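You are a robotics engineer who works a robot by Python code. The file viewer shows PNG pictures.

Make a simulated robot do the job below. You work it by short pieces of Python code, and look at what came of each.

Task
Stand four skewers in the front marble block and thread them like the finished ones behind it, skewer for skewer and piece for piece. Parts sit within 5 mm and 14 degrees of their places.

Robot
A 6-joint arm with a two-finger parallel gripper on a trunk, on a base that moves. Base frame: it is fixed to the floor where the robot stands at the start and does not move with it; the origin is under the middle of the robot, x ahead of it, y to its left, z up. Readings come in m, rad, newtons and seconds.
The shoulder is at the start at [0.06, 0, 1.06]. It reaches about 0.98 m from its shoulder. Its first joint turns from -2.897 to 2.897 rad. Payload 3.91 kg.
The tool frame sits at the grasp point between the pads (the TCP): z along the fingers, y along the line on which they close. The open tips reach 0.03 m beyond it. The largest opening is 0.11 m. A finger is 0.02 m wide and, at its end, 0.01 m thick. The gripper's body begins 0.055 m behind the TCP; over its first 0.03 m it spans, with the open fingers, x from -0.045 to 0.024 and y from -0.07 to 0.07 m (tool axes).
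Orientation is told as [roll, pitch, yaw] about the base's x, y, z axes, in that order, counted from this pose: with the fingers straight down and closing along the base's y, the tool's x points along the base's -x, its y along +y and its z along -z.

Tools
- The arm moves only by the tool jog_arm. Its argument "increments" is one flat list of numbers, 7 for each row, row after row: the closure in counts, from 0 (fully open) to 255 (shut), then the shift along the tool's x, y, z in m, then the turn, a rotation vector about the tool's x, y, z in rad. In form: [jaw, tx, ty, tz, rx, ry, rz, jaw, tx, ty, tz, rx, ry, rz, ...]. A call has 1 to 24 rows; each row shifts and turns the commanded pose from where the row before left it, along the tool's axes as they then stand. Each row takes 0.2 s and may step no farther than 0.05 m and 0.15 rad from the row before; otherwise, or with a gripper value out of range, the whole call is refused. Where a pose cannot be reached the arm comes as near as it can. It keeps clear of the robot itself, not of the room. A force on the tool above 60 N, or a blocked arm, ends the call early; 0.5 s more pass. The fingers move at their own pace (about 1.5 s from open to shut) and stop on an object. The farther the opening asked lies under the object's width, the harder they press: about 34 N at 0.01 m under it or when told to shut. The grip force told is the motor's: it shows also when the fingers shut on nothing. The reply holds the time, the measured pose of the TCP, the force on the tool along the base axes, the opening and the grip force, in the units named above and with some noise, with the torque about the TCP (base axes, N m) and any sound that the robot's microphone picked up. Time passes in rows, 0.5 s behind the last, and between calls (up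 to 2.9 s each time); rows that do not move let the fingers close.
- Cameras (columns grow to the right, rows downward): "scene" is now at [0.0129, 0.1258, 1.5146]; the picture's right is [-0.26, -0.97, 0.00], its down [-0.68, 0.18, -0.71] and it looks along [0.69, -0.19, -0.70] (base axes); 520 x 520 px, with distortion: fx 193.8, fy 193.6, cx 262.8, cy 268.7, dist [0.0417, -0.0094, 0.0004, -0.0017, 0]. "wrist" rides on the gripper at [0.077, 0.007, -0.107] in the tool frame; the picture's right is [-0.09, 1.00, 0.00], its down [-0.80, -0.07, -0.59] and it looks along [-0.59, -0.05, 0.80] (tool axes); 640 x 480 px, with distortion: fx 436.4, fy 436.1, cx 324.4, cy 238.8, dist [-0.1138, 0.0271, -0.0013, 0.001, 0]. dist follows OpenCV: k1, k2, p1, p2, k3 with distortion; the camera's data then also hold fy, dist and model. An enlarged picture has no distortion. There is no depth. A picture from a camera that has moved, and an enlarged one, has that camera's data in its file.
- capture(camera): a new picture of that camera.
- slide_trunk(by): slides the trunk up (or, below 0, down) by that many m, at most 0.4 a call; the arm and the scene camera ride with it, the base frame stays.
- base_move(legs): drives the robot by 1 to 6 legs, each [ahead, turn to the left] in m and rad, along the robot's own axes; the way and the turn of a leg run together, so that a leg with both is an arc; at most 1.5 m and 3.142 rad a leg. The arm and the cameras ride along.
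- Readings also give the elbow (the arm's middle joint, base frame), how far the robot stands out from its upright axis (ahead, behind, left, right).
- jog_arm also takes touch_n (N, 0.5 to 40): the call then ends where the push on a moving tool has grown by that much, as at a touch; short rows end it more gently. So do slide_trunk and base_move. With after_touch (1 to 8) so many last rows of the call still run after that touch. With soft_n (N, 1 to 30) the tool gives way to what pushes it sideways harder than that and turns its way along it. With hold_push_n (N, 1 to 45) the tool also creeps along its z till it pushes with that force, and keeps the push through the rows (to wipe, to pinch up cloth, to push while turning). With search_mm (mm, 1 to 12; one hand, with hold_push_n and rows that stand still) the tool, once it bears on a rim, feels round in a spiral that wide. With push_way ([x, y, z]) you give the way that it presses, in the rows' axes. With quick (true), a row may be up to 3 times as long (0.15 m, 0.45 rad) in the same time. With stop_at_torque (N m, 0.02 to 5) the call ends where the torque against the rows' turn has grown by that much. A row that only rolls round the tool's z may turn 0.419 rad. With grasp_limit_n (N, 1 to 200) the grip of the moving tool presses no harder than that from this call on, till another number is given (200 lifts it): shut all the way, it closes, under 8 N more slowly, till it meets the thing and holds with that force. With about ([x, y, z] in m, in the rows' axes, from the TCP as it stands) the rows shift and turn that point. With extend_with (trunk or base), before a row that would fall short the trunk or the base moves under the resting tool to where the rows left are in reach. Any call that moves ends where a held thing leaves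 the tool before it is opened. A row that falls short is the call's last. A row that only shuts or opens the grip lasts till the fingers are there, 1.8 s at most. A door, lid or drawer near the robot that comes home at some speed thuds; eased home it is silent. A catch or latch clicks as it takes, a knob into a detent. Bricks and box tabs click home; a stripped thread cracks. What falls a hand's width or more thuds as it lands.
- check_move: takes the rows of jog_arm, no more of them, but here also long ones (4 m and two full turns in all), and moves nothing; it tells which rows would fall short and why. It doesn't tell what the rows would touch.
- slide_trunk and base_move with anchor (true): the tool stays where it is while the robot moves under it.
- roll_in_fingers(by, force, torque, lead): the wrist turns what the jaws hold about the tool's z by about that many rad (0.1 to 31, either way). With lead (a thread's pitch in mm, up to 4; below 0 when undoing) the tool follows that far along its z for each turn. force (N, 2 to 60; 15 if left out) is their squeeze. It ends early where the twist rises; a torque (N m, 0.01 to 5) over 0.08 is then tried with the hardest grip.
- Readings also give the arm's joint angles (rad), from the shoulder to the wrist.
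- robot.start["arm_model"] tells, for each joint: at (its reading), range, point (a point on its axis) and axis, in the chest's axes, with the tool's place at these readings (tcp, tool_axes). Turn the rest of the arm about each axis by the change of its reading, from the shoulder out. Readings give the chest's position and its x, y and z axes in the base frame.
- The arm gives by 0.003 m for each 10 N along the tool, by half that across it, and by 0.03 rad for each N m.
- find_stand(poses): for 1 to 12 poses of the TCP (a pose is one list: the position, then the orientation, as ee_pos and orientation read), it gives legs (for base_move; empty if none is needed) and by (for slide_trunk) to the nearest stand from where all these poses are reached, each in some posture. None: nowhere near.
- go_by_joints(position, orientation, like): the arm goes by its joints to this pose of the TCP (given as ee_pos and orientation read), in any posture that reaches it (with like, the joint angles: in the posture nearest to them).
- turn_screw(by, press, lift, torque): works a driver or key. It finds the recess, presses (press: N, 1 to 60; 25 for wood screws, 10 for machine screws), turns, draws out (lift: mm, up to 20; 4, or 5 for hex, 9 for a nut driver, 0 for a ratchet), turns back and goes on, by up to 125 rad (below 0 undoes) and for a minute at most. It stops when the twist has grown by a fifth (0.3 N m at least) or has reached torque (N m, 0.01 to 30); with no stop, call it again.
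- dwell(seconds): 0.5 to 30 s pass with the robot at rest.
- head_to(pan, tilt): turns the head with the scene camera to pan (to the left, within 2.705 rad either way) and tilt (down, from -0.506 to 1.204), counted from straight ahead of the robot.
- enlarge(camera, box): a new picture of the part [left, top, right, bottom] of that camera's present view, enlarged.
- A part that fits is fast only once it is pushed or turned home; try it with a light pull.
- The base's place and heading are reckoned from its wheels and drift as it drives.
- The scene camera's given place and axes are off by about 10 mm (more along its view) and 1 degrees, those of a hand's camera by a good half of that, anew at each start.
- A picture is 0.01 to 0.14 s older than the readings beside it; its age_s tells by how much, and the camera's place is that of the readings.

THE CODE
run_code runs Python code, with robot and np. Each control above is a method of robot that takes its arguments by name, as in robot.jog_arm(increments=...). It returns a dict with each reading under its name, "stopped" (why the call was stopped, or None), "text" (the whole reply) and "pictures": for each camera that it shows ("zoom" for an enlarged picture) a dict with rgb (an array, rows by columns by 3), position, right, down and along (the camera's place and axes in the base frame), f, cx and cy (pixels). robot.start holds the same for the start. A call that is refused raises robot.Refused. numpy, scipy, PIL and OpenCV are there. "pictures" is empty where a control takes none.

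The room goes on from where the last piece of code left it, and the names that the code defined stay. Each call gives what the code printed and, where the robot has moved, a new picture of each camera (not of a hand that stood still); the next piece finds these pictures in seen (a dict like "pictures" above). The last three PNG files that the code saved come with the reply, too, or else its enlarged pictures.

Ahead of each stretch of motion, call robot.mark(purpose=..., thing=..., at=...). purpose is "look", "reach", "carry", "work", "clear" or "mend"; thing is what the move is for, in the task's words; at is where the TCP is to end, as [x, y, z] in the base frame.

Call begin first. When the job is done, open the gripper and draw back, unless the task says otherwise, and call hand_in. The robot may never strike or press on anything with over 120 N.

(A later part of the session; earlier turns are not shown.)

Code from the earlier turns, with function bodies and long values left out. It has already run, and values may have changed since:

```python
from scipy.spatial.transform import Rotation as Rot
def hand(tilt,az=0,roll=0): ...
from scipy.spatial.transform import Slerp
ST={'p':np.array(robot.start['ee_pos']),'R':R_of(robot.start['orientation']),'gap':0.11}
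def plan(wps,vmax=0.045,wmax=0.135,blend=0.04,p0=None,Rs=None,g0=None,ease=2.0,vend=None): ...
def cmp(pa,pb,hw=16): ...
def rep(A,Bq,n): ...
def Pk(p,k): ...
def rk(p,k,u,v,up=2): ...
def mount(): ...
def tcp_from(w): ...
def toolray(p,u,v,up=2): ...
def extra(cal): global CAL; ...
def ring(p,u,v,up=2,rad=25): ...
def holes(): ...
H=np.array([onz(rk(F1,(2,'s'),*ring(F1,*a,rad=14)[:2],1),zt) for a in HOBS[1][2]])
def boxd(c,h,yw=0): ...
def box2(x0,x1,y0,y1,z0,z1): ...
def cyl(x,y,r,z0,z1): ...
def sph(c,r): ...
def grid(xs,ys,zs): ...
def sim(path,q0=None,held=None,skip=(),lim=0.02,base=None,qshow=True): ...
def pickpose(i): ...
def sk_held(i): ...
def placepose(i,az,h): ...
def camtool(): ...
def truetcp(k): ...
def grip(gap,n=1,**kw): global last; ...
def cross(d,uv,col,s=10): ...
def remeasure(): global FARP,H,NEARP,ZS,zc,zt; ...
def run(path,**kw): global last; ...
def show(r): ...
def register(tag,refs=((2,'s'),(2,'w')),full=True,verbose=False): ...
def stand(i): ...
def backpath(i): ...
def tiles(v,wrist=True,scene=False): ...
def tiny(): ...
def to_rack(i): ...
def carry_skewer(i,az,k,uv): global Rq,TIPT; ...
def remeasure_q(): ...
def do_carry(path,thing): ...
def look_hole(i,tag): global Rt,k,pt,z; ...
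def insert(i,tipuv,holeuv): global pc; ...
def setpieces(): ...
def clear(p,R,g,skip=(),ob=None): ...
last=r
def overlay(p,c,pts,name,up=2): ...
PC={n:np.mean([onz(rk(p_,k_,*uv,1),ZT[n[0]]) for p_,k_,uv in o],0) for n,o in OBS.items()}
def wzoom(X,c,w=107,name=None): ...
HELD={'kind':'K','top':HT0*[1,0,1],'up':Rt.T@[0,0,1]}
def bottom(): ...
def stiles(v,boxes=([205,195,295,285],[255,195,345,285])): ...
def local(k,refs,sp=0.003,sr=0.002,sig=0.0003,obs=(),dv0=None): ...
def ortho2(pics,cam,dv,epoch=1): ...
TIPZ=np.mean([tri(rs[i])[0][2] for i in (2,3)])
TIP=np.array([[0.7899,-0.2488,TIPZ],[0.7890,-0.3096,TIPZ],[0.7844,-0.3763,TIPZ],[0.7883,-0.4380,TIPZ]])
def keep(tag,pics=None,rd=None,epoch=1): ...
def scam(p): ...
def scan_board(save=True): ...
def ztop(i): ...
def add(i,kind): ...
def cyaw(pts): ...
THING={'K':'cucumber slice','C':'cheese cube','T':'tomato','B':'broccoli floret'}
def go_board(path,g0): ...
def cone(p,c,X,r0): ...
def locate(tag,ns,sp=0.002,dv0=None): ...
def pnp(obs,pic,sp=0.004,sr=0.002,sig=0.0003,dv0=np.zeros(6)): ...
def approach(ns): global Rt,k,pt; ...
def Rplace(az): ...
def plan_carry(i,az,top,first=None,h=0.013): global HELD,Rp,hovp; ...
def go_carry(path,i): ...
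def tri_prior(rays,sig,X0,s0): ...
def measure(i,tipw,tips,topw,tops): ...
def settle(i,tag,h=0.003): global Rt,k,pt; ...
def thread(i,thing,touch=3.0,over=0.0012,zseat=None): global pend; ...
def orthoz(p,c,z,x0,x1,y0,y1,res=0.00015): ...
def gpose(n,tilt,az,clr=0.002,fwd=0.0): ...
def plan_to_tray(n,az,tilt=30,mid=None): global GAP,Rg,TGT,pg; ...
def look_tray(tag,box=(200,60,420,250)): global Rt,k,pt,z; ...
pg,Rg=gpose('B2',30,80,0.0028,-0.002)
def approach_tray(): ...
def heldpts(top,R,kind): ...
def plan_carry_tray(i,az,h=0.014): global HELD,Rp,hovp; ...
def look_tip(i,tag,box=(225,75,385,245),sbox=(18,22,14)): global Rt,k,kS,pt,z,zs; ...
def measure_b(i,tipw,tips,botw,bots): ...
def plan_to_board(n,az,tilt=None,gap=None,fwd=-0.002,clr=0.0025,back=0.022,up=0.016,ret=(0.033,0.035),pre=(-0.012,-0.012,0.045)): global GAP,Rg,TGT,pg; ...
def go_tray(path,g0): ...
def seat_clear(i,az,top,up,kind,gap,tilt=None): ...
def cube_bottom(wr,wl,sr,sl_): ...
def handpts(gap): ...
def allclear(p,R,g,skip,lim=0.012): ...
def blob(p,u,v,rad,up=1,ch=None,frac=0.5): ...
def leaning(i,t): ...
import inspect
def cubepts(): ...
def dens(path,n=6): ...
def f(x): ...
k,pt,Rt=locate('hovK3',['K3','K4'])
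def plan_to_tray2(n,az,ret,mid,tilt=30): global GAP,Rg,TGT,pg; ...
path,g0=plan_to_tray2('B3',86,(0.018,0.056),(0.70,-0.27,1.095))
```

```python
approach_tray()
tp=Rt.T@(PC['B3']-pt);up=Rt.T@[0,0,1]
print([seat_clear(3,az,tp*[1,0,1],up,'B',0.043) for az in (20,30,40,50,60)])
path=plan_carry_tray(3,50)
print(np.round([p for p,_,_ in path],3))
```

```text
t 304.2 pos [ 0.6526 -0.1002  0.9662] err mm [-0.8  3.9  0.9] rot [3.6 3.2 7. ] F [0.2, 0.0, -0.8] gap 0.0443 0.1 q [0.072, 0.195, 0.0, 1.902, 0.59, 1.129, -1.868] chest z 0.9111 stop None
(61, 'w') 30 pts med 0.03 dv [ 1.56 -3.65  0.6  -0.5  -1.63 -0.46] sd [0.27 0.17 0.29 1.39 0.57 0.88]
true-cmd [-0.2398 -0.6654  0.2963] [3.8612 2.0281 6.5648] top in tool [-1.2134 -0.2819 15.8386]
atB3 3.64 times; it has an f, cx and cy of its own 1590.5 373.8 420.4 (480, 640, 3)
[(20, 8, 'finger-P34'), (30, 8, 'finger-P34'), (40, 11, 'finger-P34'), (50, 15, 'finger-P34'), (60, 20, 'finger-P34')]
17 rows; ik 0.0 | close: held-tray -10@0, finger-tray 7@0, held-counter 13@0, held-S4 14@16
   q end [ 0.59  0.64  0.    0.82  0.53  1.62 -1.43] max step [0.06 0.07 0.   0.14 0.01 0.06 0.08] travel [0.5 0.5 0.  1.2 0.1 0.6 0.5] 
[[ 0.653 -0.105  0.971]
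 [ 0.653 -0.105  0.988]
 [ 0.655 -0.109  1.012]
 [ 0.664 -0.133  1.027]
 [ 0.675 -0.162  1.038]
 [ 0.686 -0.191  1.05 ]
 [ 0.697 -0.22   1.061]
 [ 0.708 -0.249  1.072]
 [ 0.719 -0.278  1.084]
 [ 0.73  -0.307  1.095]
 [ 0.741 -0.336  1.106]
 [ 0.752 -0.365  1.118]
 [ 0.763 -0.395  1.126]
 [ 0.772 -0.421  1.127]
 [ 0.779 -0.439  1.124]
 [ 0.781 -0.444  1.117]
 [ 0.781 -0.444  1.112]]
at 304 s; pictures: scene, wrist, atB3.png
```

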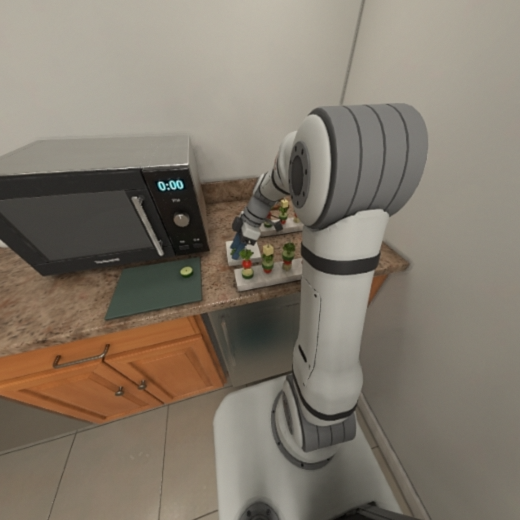

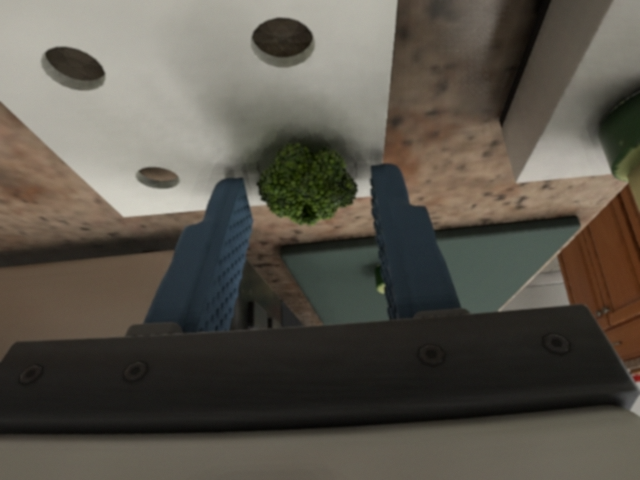

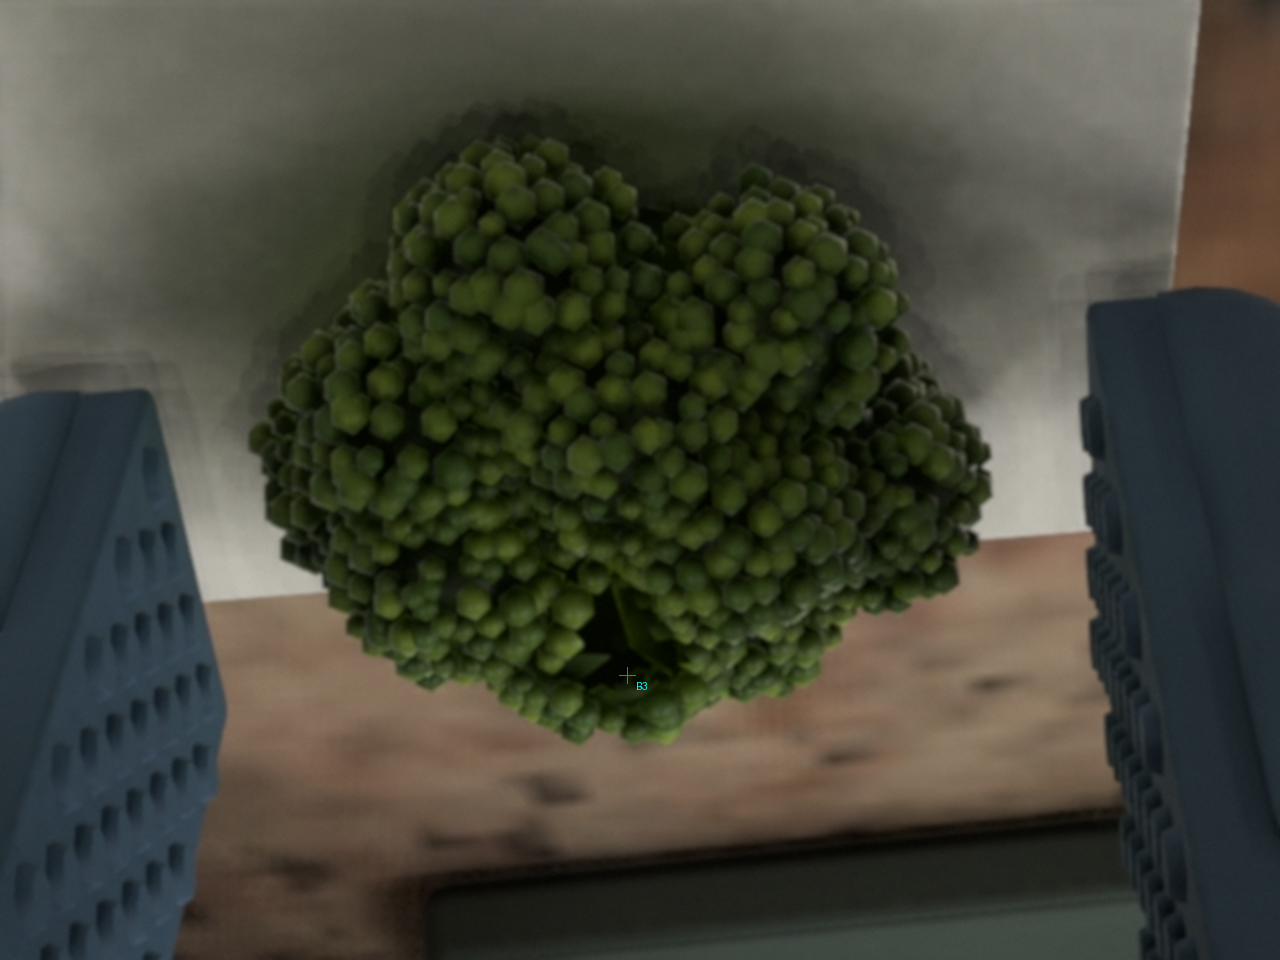

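```python
path=plan_carry_tray(3,46)
r=go_carry(path,3)
look_tip(3,'tipB3',(225,60,385,235))
```

```text
17 rows; ik 0.0 | close: held-tray -10@0, finger-tray 7@0, held-counter 13@0, held-S4 14@16
   q end [ 0.59  0.6   0.    0.88  0.52  1.57 -1.38] max step [0.06 0.07 0.   0.13 0.01 0.06 0.09] travel [0.5 0.5 0.  1.1 0.1 0.6 0.5] 
t 305.6 pos [ 0.6521 -0.0998  0.9661] err mm [-1.1  5.   0.5] rot [-0.2  1.2  0.5] F [-0.1, -0.2, 0.0] gap 0.0357 10.2 q [0.072, 0.194, 0.0, 1.904, 0.59, 1.129, -1.868] chest z 0.9111 stop None
    ['mean force: [-0.17, -0.06, -0.06]']
t 309.5 pos [ 0.7789 -0.4408  1.1131] err mm [-1.9  3.1  0.7] rot [-2.6  0.6 -1.3] F [0.3, 0.0, 0.5] gap 0.0357 9.5 q [0.586, 0.586, 0.0, 0.908, 0.518, 1.552, -1.381] chest z 0.9111 stop None
(62, 'w') 521 pts med 0.04 dv [-0.57 -0.88 -2.19  1.65  1.18  0.29] sd [0.18 0.14 0.18 0.31 0.49 0.29]
true-cmd [-2.5335  1.2738 -1.8318] [ 0.9497  1.6457 -1.6926]
tipB3 2.67 times; it has an f, cx and cy of its own 1167.3 373.7 490.1 (480, 640, 3)
{'tip': array([608., 260.]), 'top': array([664., 859.]), 'bot': array([643., 405.])} bot-tip mm [-1.6023  1.3093 13.1642]
(62, 's') 347 pts med 0.02 dv [0.23 0.05 0.53 0.04 0.01 0.32] sd [0.18 0.25 0.32 0.38 0.3  0.2 ]
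tipB3s 14.53 times; it has an f, cx and cy of its own 2816.0 -478.9 1423.7 (520, 520, 3)
{'tip': array([565., 677.]), 'top': array([634., 300.]), 'bot': array([581., 583.])}
at 309 s; pictures: scene, wrist, tipB3.png, tipB3s.png
```

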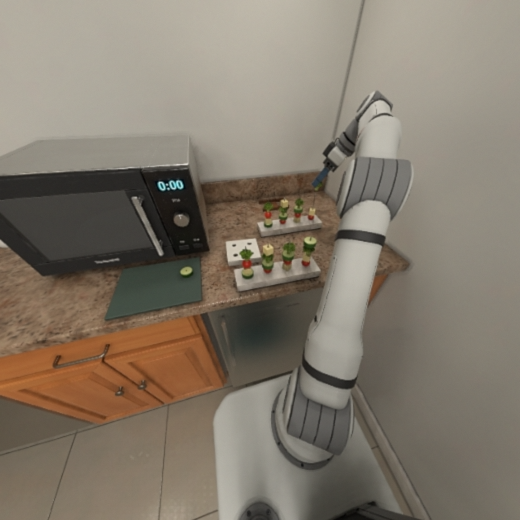

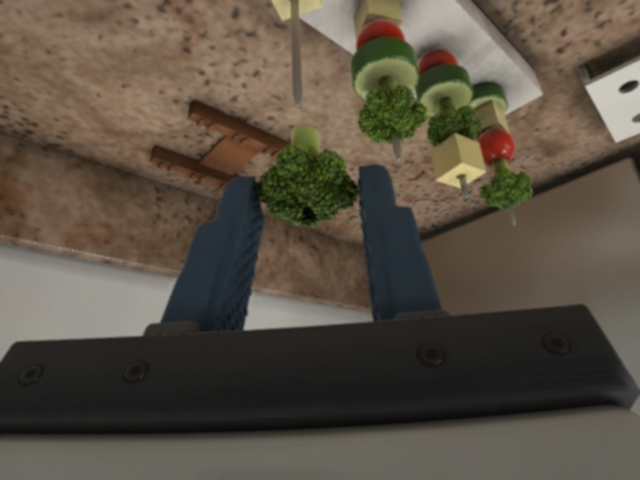

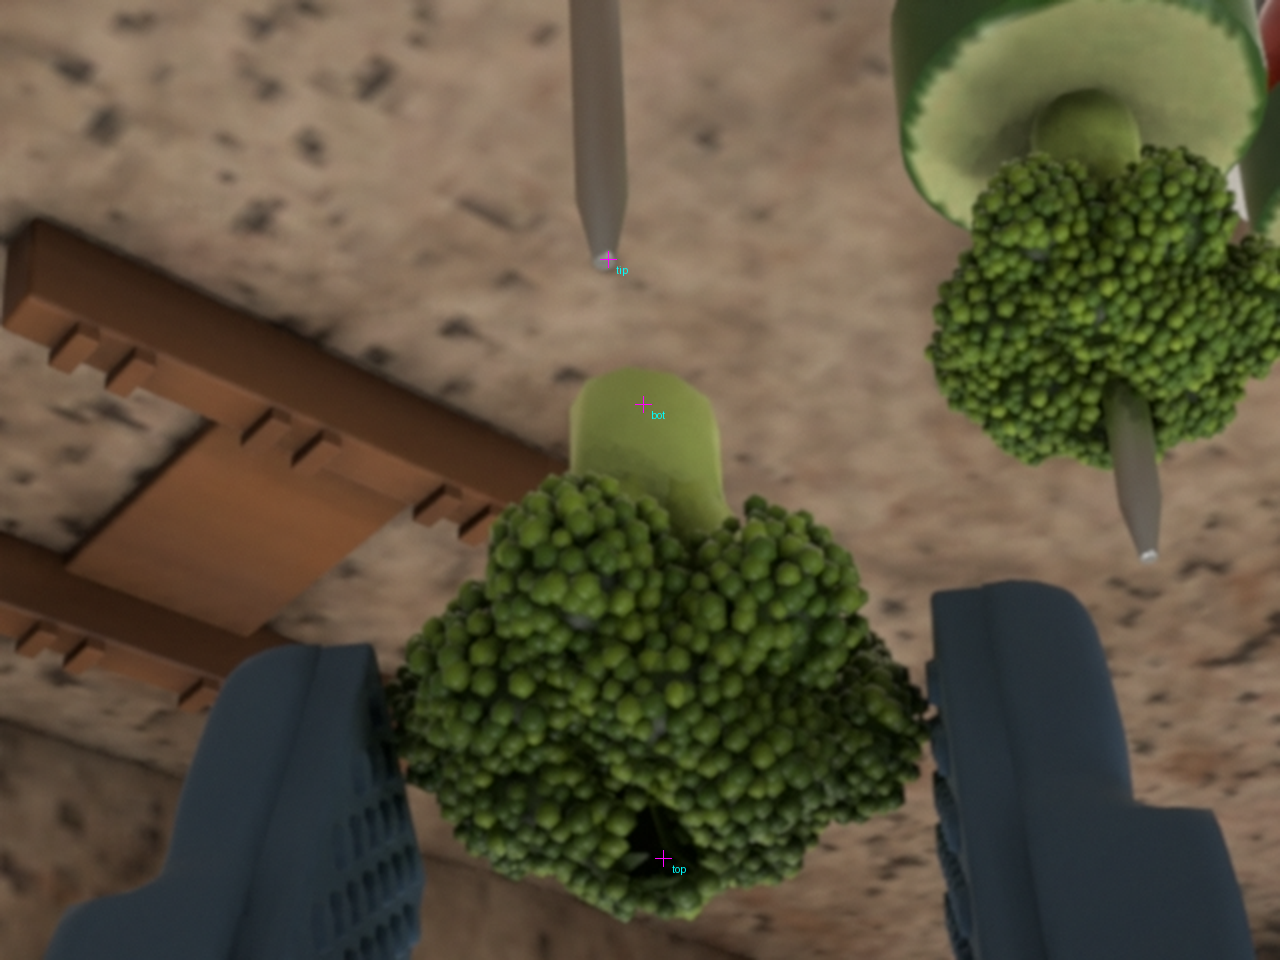

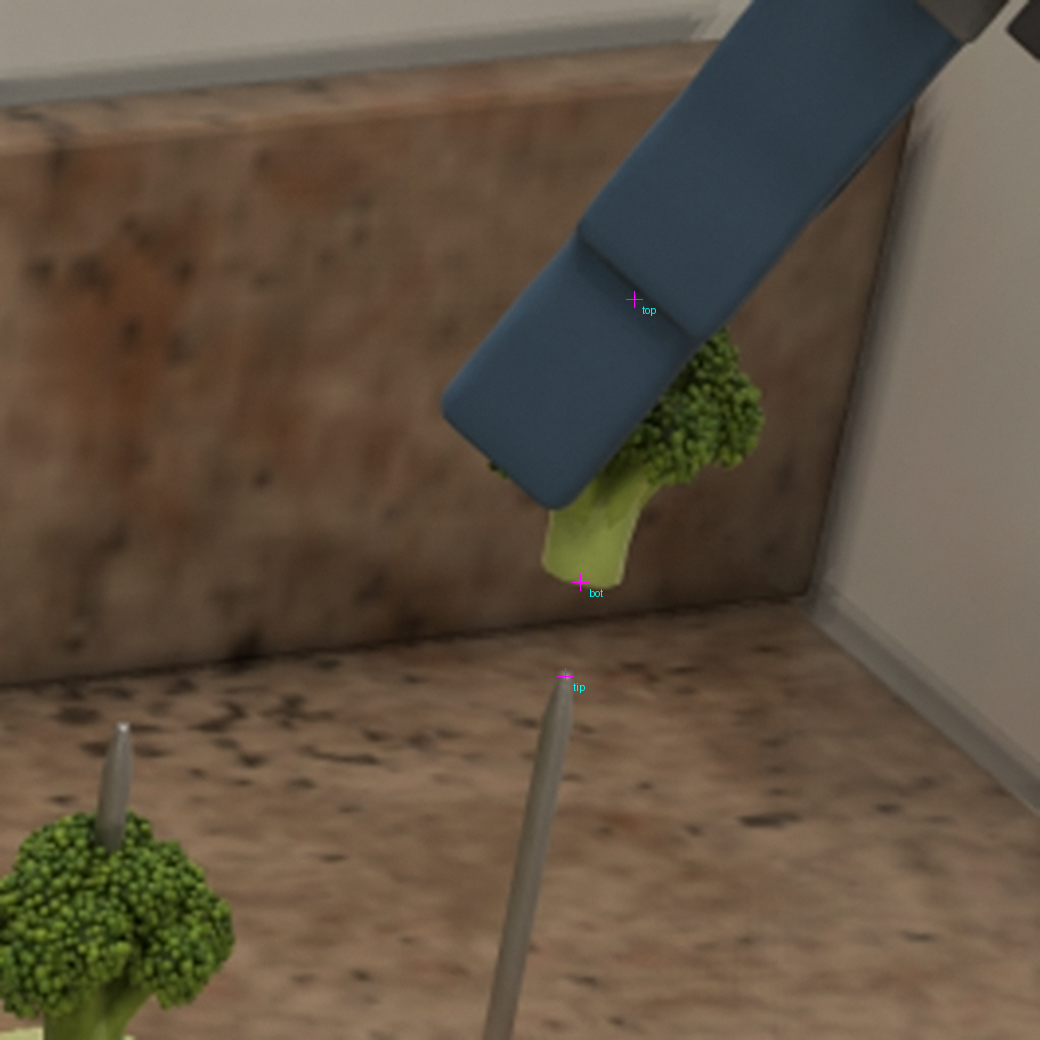

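```python
measure_b(3,(604,262),(565,675),(645,416),(582.5,571))
off=pt+Rt@bottom()-TIP[3]
if np.linalg.norm(off[:2])>0.002: off=settle(3,'setB3')
```

```text
tip [ 0.7865 -0.4375  1.0489] [0.02 0.07] lean [ 0.3928 -0.1169]
bot in tool [16.0146 -0.0327 45.2827] [0.22 0.23] was [16.6004 -0.0807 46.4298]
bot-tip mm [-2.0748  1.4054 14.4709]
t 310.6 pos [ 0.7815 -0.4423  1.1004] err mm [1.1 1.7 1.3] rot [-3.6 -1.   0.3] F [0.0, -0.2, -0.4] gap 0.0357 9.3 q [0.586, 0.593, 0.0, 0.927, 0.518, 1.529, -1.393] chest z 0.9111 stop None
(63, 'w') 352 pts med 0.04 dv [-1.27  0.26 -0.9   0.56 -0.33  0.8 ] sd [0.16 0.13 0.16 0.31 0.46 0.28]
bot-tip mm [ 0.5381 -0.1541  3.9042]
at 311 s; pictures: scene, wrist, 668_zoom.png, 669_zoom.png, 670_zoom.png
```

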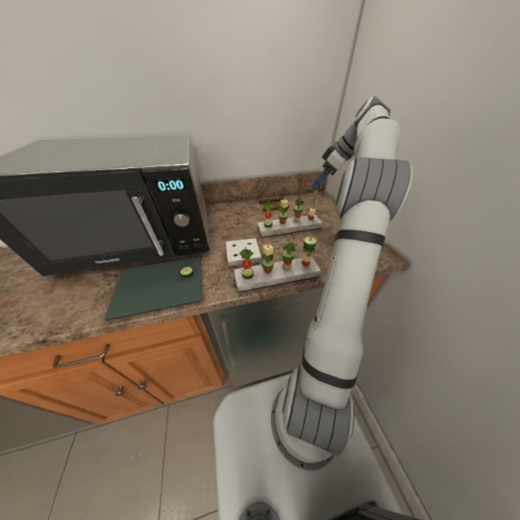

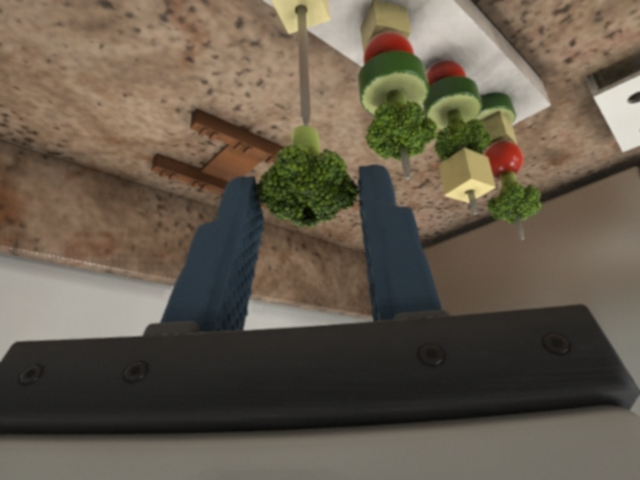

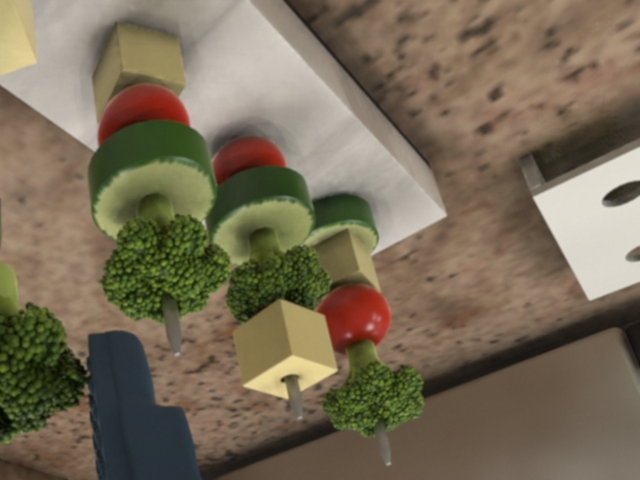

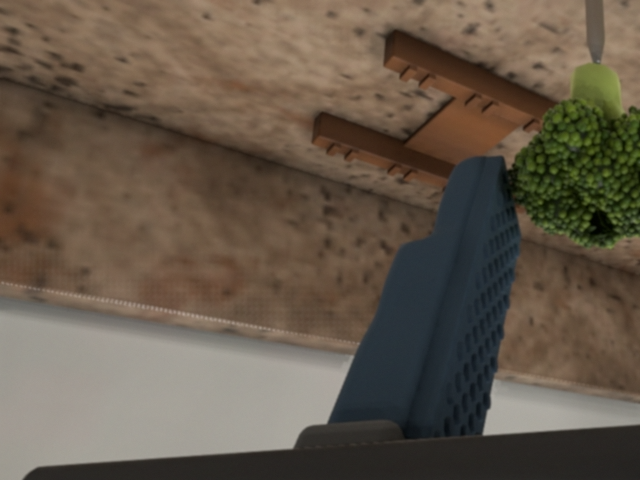

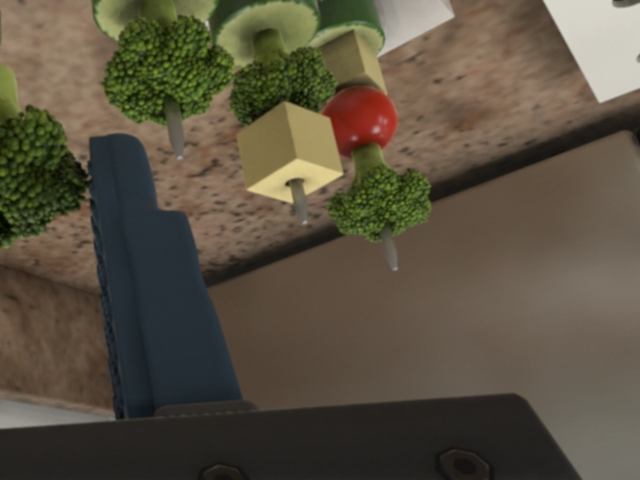

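```python
r=thread(3,'broccoli floret')
```

```text
6 rows; ik 0.0 | close: finger-S4 14@3
t 314.2 pos [ 0.7805 -0.4402  1.0328] err mm [0.5 3.6 1.5] rot [-2.1 -1.5 -1.4] F [1.2, 0.7, 1.2] gap 0.0357 9.6 q [0.586, 0.572, 0.0, 1.145, 0.531, 1.356, -1.492] chest z 0.9112 stop None
above seat mm [ 0.   0.  -1.2] [0.5424 3.5821 0.2896]
at 314 s; pictures: scene, wrist
```

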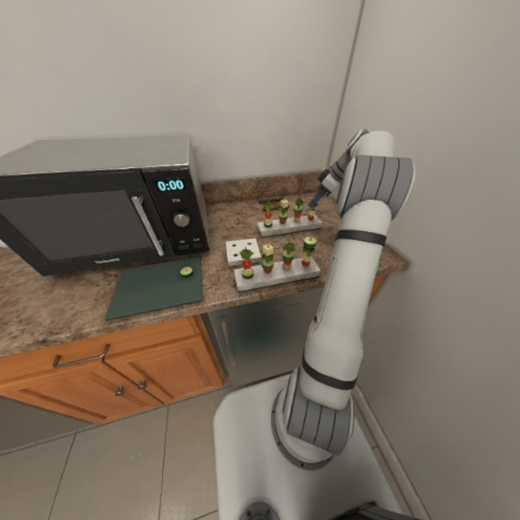

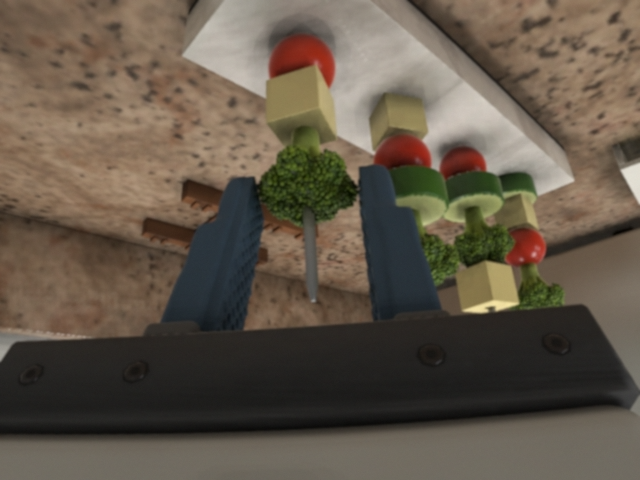

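```python
add(3,'B')
try: scan_board(False)
except Exception as e: print(e)
for tilt in (33,39):
    pg_,Rg_=gpose('K4',tilt,15,0.0025,0);tp=Rg_.T@(PC['K4']-pg_);up=Rg_.T@[0,0,1]
    print(tilt,np.round(tp*1e3,1),[seat_clear(3,az,tp,up,'K',0.045) for az in (-5,0,5,10,15,20,25,35)])
path,g0=plan_to_board('K4',15,tilt=39,fwd=0.0,clr=0.003,ret=(0.012,0.066),pre=(-0.015,-0.012,0.045))
print(np.round([p for p,_,_ in path],3))
```

```text
board shifts mm {'K4': [-0.3, -0.1]}
33 [ 3.   0.  19.3] [(-5, 10, 'finger-P34'), (0, 10, 'finger-P34'), (5, 10, 'finger-P34'), (10, 9, 'finger-P34'), (15, 8, 'finger-P34'), (20, 7, 'finger-P34'), (25, 6, 'finger-P34'), (35, 7, 'finger-P34')]
39 [ 1.9 -0.  20. ] [(-5, 10, 'finger-P34'), (0, 10, 'finger-P34'), (5, 10, 'finger-P34'), (10, 9, 'finger-P34'), (15, 8, 'finger-P34'), (20, 7, 'finger-P34'), (25, 7, 'finger-P34'), (35, 8, 'finger-P34')]
18 rows; ik 0.0 | close: finger-P43 4@0, finger-P34 15@0, finger-S4 19@0
   q end [-0.62 -0.08  0.    2.22 -0.57  0.42  0.81] max step [0.15 0.13 0.   0.19 0.27 0.11 0.41] travel [1.2 1.  0.  1.3 1.1 1.2 2.3] 
final: 6 rows; ik 0.0 | close: finger-board 3@5, finger-K4 5@5, finger-counter 13@5
   q end [-0.6  -0.01  0.    2.25 -0.71  0.32  0.95] max step [0.01 0.02 0.   0.01 0.04 0.02 0.04] travel [0.  0.1 0.  0.  0.1 0.1 0.1] 
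[[ 0.779 -0.445  1.042]
 [ 0.774 -0.45   1.075]
 [ 0.759 -0.435  1.104]
 [ 0.738 -0.398  1.111]
 [ 0.721 -0.357  1.113]
 [ 0.705 -0.315  1.113]
 [ 0.69  -0.273  1.113]
 [ 0.674 -0.231  1.114]
 [ 0.659 -0.189  1.114]
 [ 0.643 -0.147  1.114]
 [ 0.628 -0.105  1.114]
 [ 0.613 -0.065  1.111]
 [ 0.6   -0.027  1.1  ]
 [ 0.59   0.006  1.076]
 [ 0.582  0.036  1.044]
 [ 0.584  0.053  1.014]
 [ 0.591  0.058  0.993]
 [ 0.593  0.06   0.986]]
at 314 s; pictures: 674_zoom.png
```

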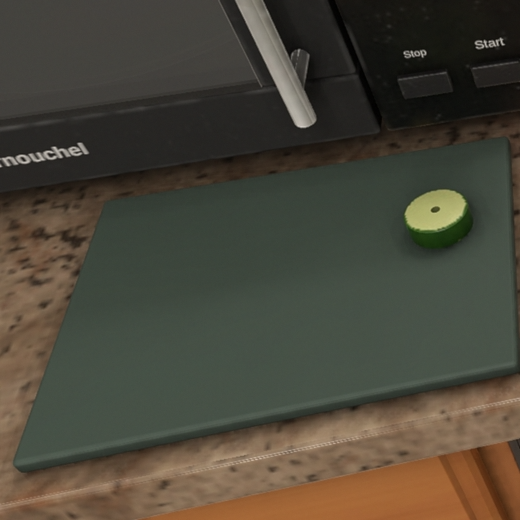

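```python
for az,tilt in ((0,39),(0,35),(5,35),(10,33)):
    print(az,tilt);path,g0=plan_to_board('K4',az,tilt=tilt,fwd=0.0,clr=0.003,ret=(0.012,0.066),pre=(-0.015,-0.012,0.045))
```

```text
0 39
19 rows; ik 0.0 | close: finger-P43 4@0, finger-P34 15@0, finger-S4 19@0
   q end [-0.72 -0.03  0.    2.17 -0.8   0.62  1.29] max step [0.15 0.14 0.   0.2  0.26 0.11 0.44] travel [1.3 1.  0.  1.3 1.3 1.  2.8] 
final: 6 rows; ik 0.0 | close: finger-board 3@5, finger-K4 6@5, finger-counter 13@5
   q end [-0.69  0.03  0.    2.2  -0.9   0.53  1.4 ] max step [0.01 0.02 0.   0.01 0.03 0.02 0.03] travel [0.  0.1 0.  0.  0.1 0.1 0.1] 
0 35
18 rows; ik 0.0 | close: finger-P43 4@0, finger-P34 15@0, finger-S4 19@0
   q end [-0.7  -0.02  0.    2.12 -0.65  0.65  1.14] max step [0.16 0.14 0.   0.19 0.24 0.1  0.42] travel [1.3 1.  0.  1.2 1.2 0.9 2.6] 
final: 6 rows; ik 0.0 | close: finger-board 3@5, finger-K4 6@5, finger-counter 13@5
   q end [-0.67  0.04  0.    2.16 -0.73  0.56  1.22] max step [0.01 0.02 0.   0.01 0.02 0.02 0.02] travel [0.  0.1 0.  0.  0.1 0.1 0.1] 
5 35
18 rows; ik 0.0 | close: finger-P43 4@0, finger-P34 15@0, finger-S4 19@0
   q end [-0.67 -0.04  0.    2.14 -0.6   0.59  1.  ] max step [0.15 0.14 0.   0.19 0.23 0.1  0.41] travel [1.3 1.  0.  1.2 1.1 1.  2.5] 
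final: 6 rows; ik 0.0 | close: finger-board 3@5, finger-K4 6@5, finger-counter 13@5
   q end [-0.65  0.03  0.    2.17 -0.68  0.5   1.09] max step [0.01 0.02 0.   0.01 0.02 0.02 0.02] travel [0.  0.1 0.  0.  0.1 0.1 0.1] 
10 33
18 rows; ik 0.0 | close: finger-P43 4@0, finger-P34 15@0, finger-S4 19@0
   q end [-0.63 -0.04  0.    2.13 -0.46  0.57  0.78] max step [0.14 0.13 0.   0.19 0.2  0.09 0.36] travel [1.3 1.  0.  1.2 1.  1.  2.3] 
final: 6 rows; ik 0.0 | close: finger-board 3@5, finger-K4 5@5, finger-counter 13@5
   q end [-0.61  0.03  0.    2.16 -0.52  0.47  0.84] max step [0.01 0.02 0.   0.01 0.02 0.02 0.02] travel [0.  0.1 0.  0.  0.1 0.1 0.1]
at 314 s; pictures: none, as the robot has not moved
```

```python
src=inspect.getsource(plan_to_board).replace('def plan_to_board','def plan_to_board2').replace('g0=g0,vend=3)','g0=g0,vend=3,vmax=0.038)');exec(src)
path,g0=plan_to_board2('K4',8,tilt=34,fwd=0.0,clr=0.003,ret=(0.012,0.066),pre=(-0.015,-0.012,0.045))
r=go_board(path,g0); k,pt,Rt=locate('hovK4',['K4'],dv0=np.array([-0.0005,-0.002,0.0,0,0,0]))
```

```text
21 rows; ik 0.0 | close: finger-P43 4@0, finger-P34 14@0, finger-S4 19@0
   q end [-0.65 -0.04  0.    2.14 -0.52  0.57  0.88] max step [0.13 0.12 0.   0.16 0.18 0.08 0.32] travel [1.3 1.  0.  1.3 1.1 1.1 2.4] 
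final: 6 rows; ik 0.0 | close: finger-board 3@5, finger-K4 5@5, finger-counter 13@5
   q end [-0.63  0.03  0.    2.17 -0.6   0.48  0.95] max step [0.01 0.02 0.   0.01 0.02 0.02 0.02] travel [0.  0.1 0.  0.  0.1 0.1 0.1] 
t 315.0 pos [ 0.7809 -0.4408  1.0328] err mm [0.9 3.  1.5] rot [ 0.6 -1.6 -0.4] F [0.5, -0.1, 0.4] gap 0.0455 0.0 q [0.586, 0.574, 0.0, 1.145, 0.531, 1.356, -1.492] chest z 0.9111 stop None
    ['mean force: [-0.01, -0.09, 0.83]']
t 319.7 pos [0.5965 0.0654 0.9909] err mm [-0.   1.6  2.5] rot [ 2.7 -1.2  0.1] F [-0.3, -0.7, -0.6] gap 0.0468 0.0 q [-0.656, -0.037, 0.0, 2.131, -0.524, 0.576, 0.887] chest z 0.9111 stop None
(64, 'w') dv [-0.2  -2.24  0.45 -0.02 -0.1  -0.04] {'K4': 0.01} true-cmd [-0.09 -0.2   1.84] [ 3.8 -3.1 -0.4]
at 320 s; pictures: scene, wrist, loc.png
```

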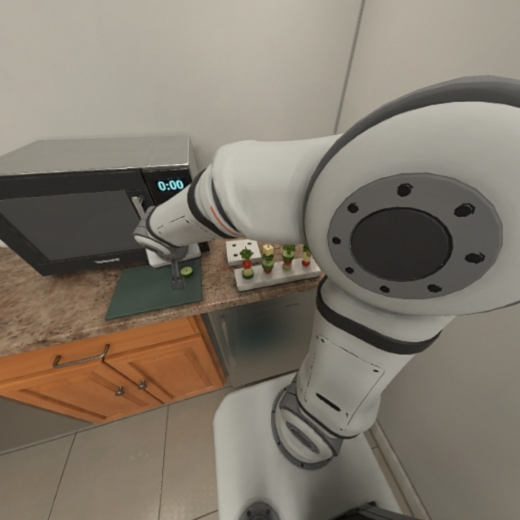

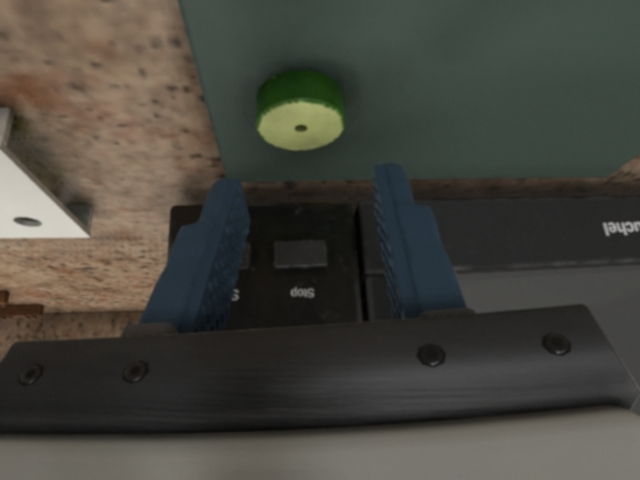

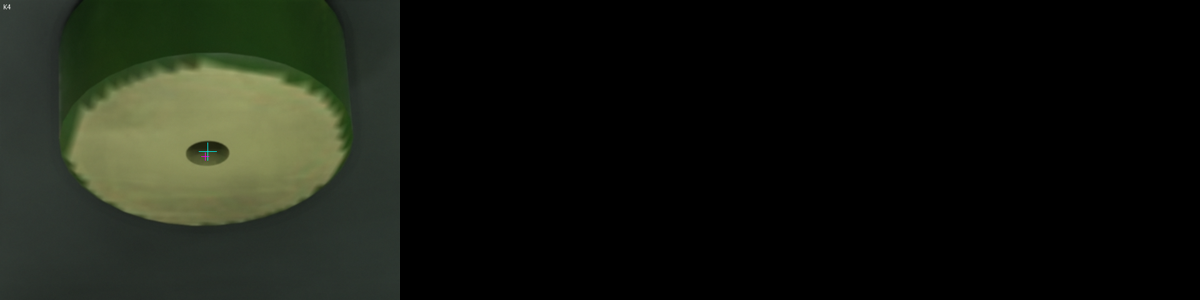

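```python
top=approach(['K4'])
assert abs(top[1])<0.002
TIP[3]=np.r_[H[3,:2],TIPZ]
path=plan_carry(3,5,top,first=[[-0.012,0,0.07]])
print(seat_clear(3,5,HELD['top'],HELD['up'],'K',0.045))
```

```text
t 321.1 pos [0.6086 0.0667 0.9526] err mm [-0.1  3.7 -0.6] rot [ 1.  -1.5 -1.1] F [0.0, 0.5, -0.1] gap 0.0468 0.0 q [-0.634, 0.031, 0.0, 2.168, -0.604, 0.478, 0.965] chest z 0.9111 stop None
(65, 'w') dv [-0.47 -1.99 -0.15  0.01  0.1   0.04] {'K4': 0.02} true-cmd [ 0.66 -0.49  0.13] [ 2.8 -1.1 -0.3]
hole top in tool mm [ 3.6979  0.5342 19.569 ]
19 rows; ik 0.0 | close: held-board 11@0, held-S4 13@18, finger-board 14@0
   q end [ 0.53  0.36  0.    1.32  0.4   1.   -0.77] max step [0.13 0.08 0.   0.1  0.1  0.1  0.17] travel [1.2 0.8 0.  0.9 1.  0.6 1.7] 
(5, 10, 'finger-P34')
at 321 s; pictures: scene, wrist, loc.png
```

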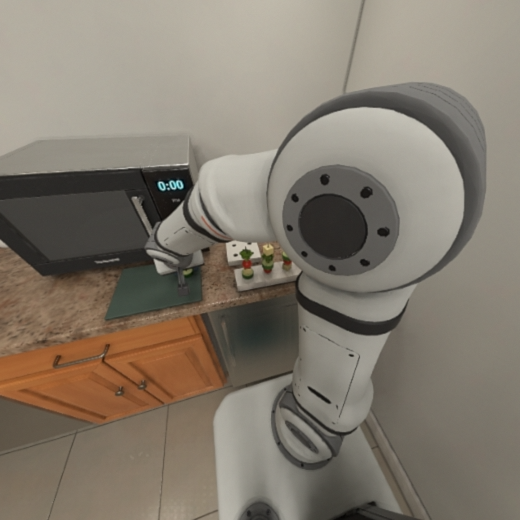

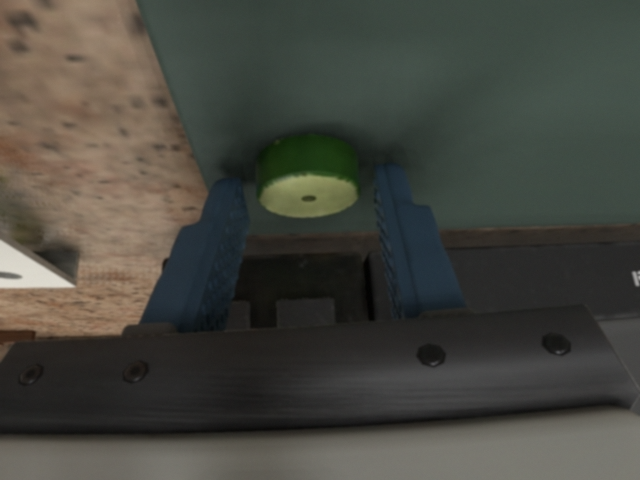

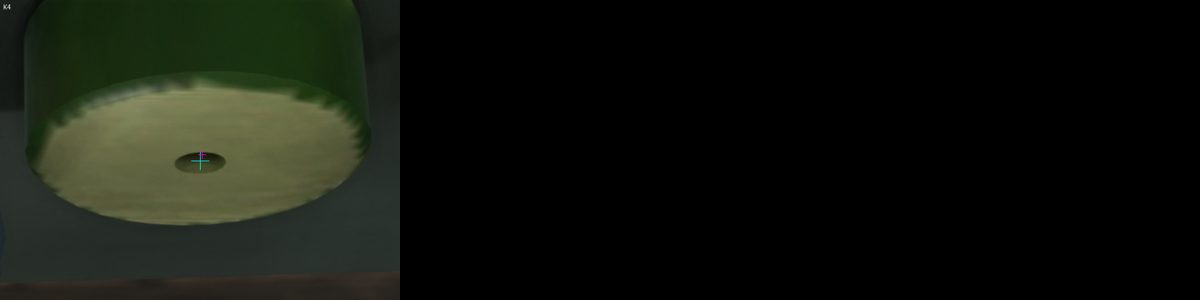

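```python
r=go_carry(path,3)
look_tip(3,'tipK4')
```

```text
t 322.4 pos [0.6086 0.0664 0.9524] err mm [-0.8  3.9 -0.9] rot [ 0.7 -0.1 -0.1] F [0.2, -0.1, 1.5] gap 0.0348 9.4 q [-0.634, 0.031, 0.0, 2.169, -0.606, 0.476, 0.965] chest z 0.9111 stop None
    ['mean force: [0.09, 0.15, 0.21]']
t 326.5 pos [ 0.781  -0.4373  1.0989] err mm [0.8 2.3 1.9] rot [-3.6  1.5  4.2] F [-0.2, 0.8, -0.9] gap 0.0348 10.0 q [0.525, 0.36, 0.0, 1.323, 0.398, 0.995, -0.763] chest z 0.9111 stop None
(66, 'w') 645 pts med 0.04 dv [-1.31  0.7   0.34  0.62  1.77 -0.29] sd [0.15 0.2  0.24 0.28 0.65 0.35]
true-cmd [-0.473   1.9163  1.5657] [-3.845   1.1019  3.5097]
tipK4 2.76 times; it has an f, cx and cy of its own 1206.1 375.3 462.5 (480, 640, 3)
{'tip': array([629., 256.]), 'top': array([656., 700.]), 'bot': array([645., 482.])} bot-tip mm [ 1.4876  0.3147 16.0544]
(66, 's') 349 pts med 0.01 dv [ 0.06  0.29  0.56 -0.09 -0.14  0.38] sd [0.18 0.25 0.32 0.37 0.29 0.2 ]
tipK4s 14.53 times; it has an f, cx and cy of its own 2816.0 -478.9 1423.7 (520, 520, 3)
{'tip': array([566., 677.]), 'top': array([604., 430.]), 'bot': array([581., 550.])}
at 327 s; pictures: scene, wrist, tipK4.png, tipK4s.png
```

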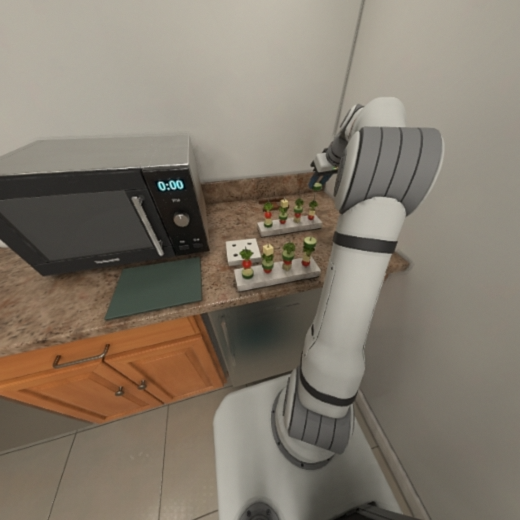

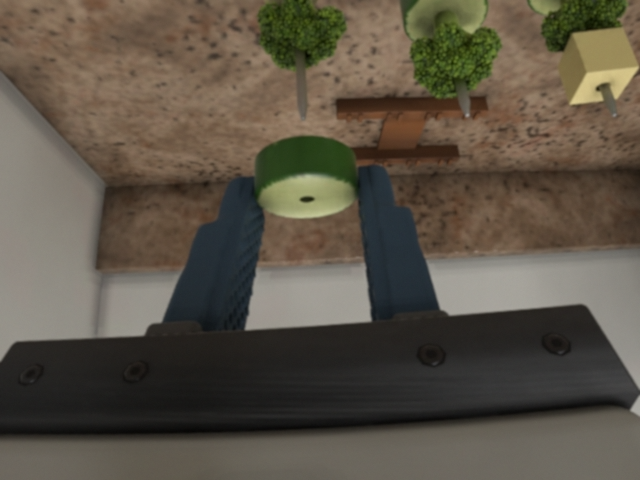

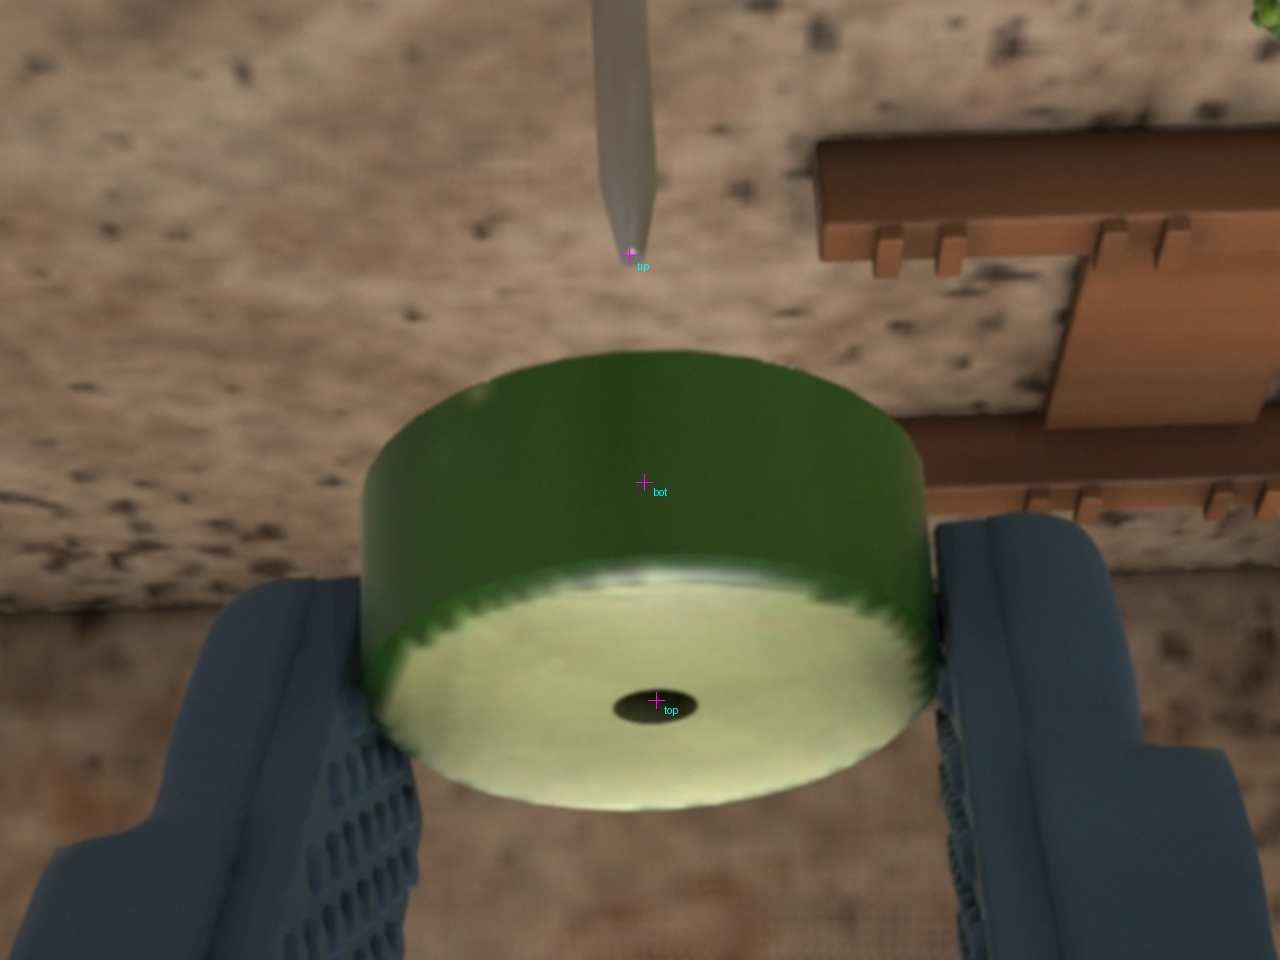

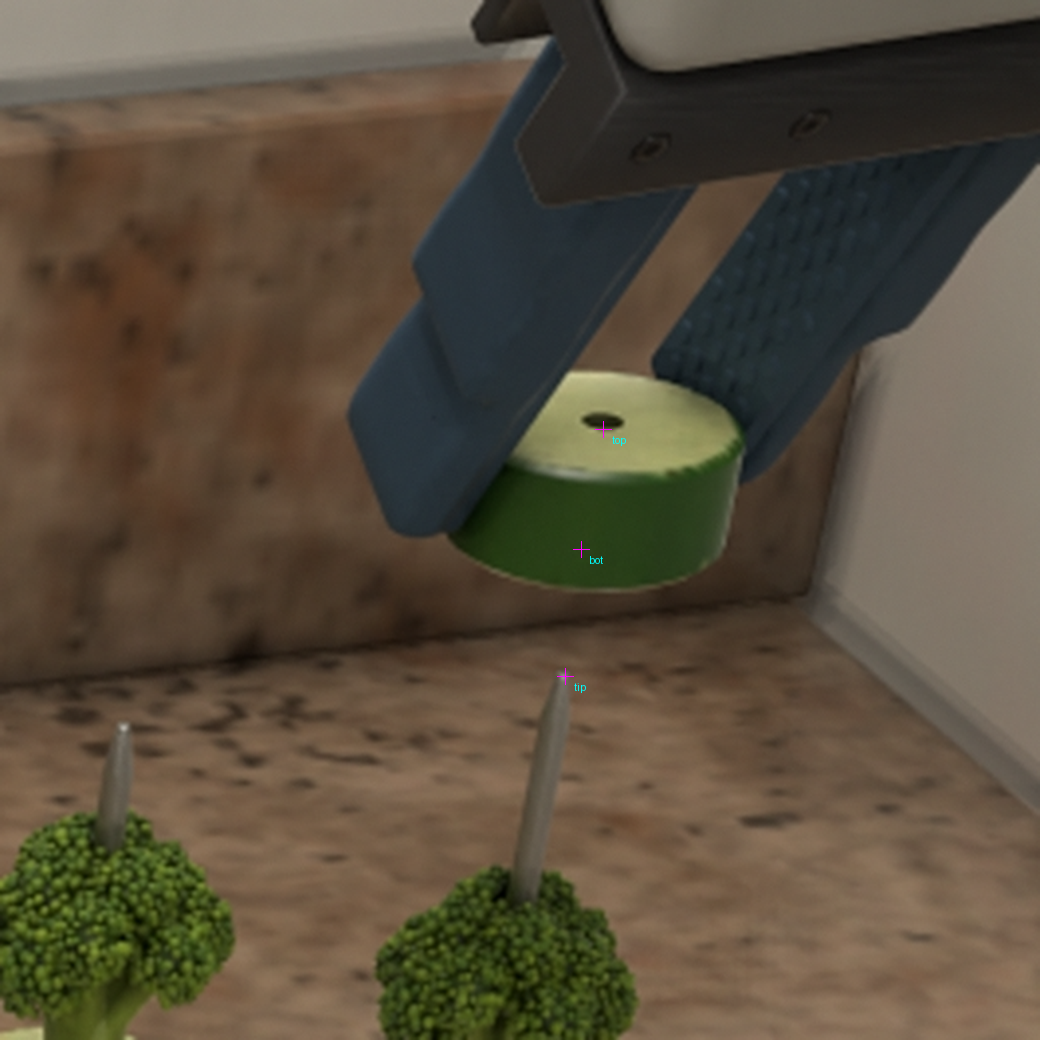

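```python
measure(3,(632,259),(563,676),(656,706),(603,421))
```

```text
tip [ 0.7865 -0.4372  1.0489] [0.01 0.02] lean [0.456  0.1623]
top in tool [ 3.1914 -0.0392 19.3309] [0.2  0.47] was [ 3.6979  0.     19.569 ]
bot-tip mm [ 1.3207  0.1399 16.6187]
at 327 s; pictures: none, as the robot has not moved
```

```python
r=thread(3,THING['K'])
```

```text
5 rows; ik 0.0 | close: finger-P43 1@3, finger-S4 13@2
t 329.6 pos [ 0.7788 -0.4376  1.0535] err mm [ 0.8  0.4 -0. ] rot [1.9 0.6 1.8] F [0.0, -0.1, 1.3] gap 0.0348 10.4 q [0.527, 0.361, 0.0, 1.44, 0.435, 0.887, -0.824] chest z 0.9111 stop stopped in row 10: the force on the tool changed by as much as was asked; the commanded pose now lies on the row's line, as far along as the tool got
above seat mm [ 0.0183  0.0065 -0.3047] [ 0.8322  0.4052 -0.3242]
at 330 s; pictures: scene, wrist
```

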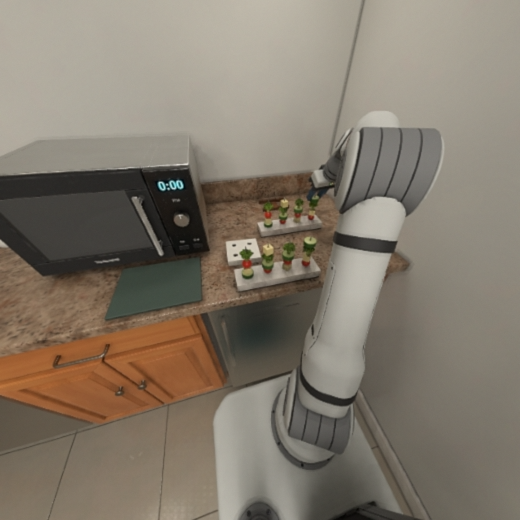

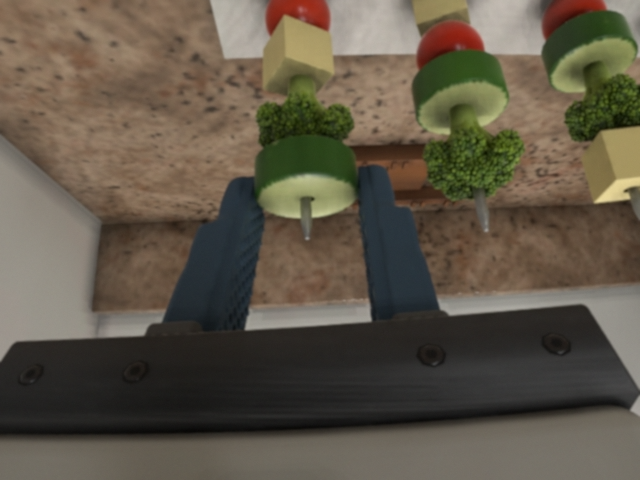

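```python
add(3,'K')
p,R=ST['p'],ST['R'];g0=last['finger_gap']+0.010;hz=R[:,2]*[1,1,0];hz/=np.linalg.norm(hz)
end=np.array([0.675,-0.415,1.135])
path=plan([(p-hz*0.016+[0,0,0.048],R,g0),(end,hand(34,14),0.07)],blend=[0.02],g0=g0,vmax=0.03,vend=3)
q=sim(path,lim=0.03)
robot.mark(purpose='clear',thing=THING['K'],at=list(end))
grip(g0)
r=run(path)
```

```text
8 rows; ik 0.0 | close: finger-P44 3@0, finger-P43 9@0, finger-P34 10@0, finger-S4 18@0, finger-S3 25@0
   q end [ 0.63  0.13  0.    1.54  0.5   1.12 -1.02] max step [0.02 0.05 0.   0.05 0.03 0.05 0.06] travel [0.1 0.2 0.  0.2 0.1 0.2 0.2] 
t 330.1 pos [ 0.7789 -0.4376  1.0532] err mm [ 0.9  0.4 -0.3] rot [1.9 0.6 1.8] F [-0.2, 0.1, -0.3] gap 0.045 0.2 q [0.527, 0.361, 0.0, 1.442, 0.435, 0.887, -0.824] chest z 0.9111 stop None
    ['mean force: [-0.19, 0.08, 0.47]']
t 332.3 pos [ 0.6757 -0.4132  1.1348] err mm [ 0.7  1.8 -0.2] rot [ 0.8  3.7 -3.2] F [-0.3, -0.4, -0.4] gap 0.0725 0.1 q [0.625, 0.126, 0.0, 1.539, 0.492, 1.121, -1.009] chest z 0.9111 stop None
at 332 s; pictures: scene, wrist
```

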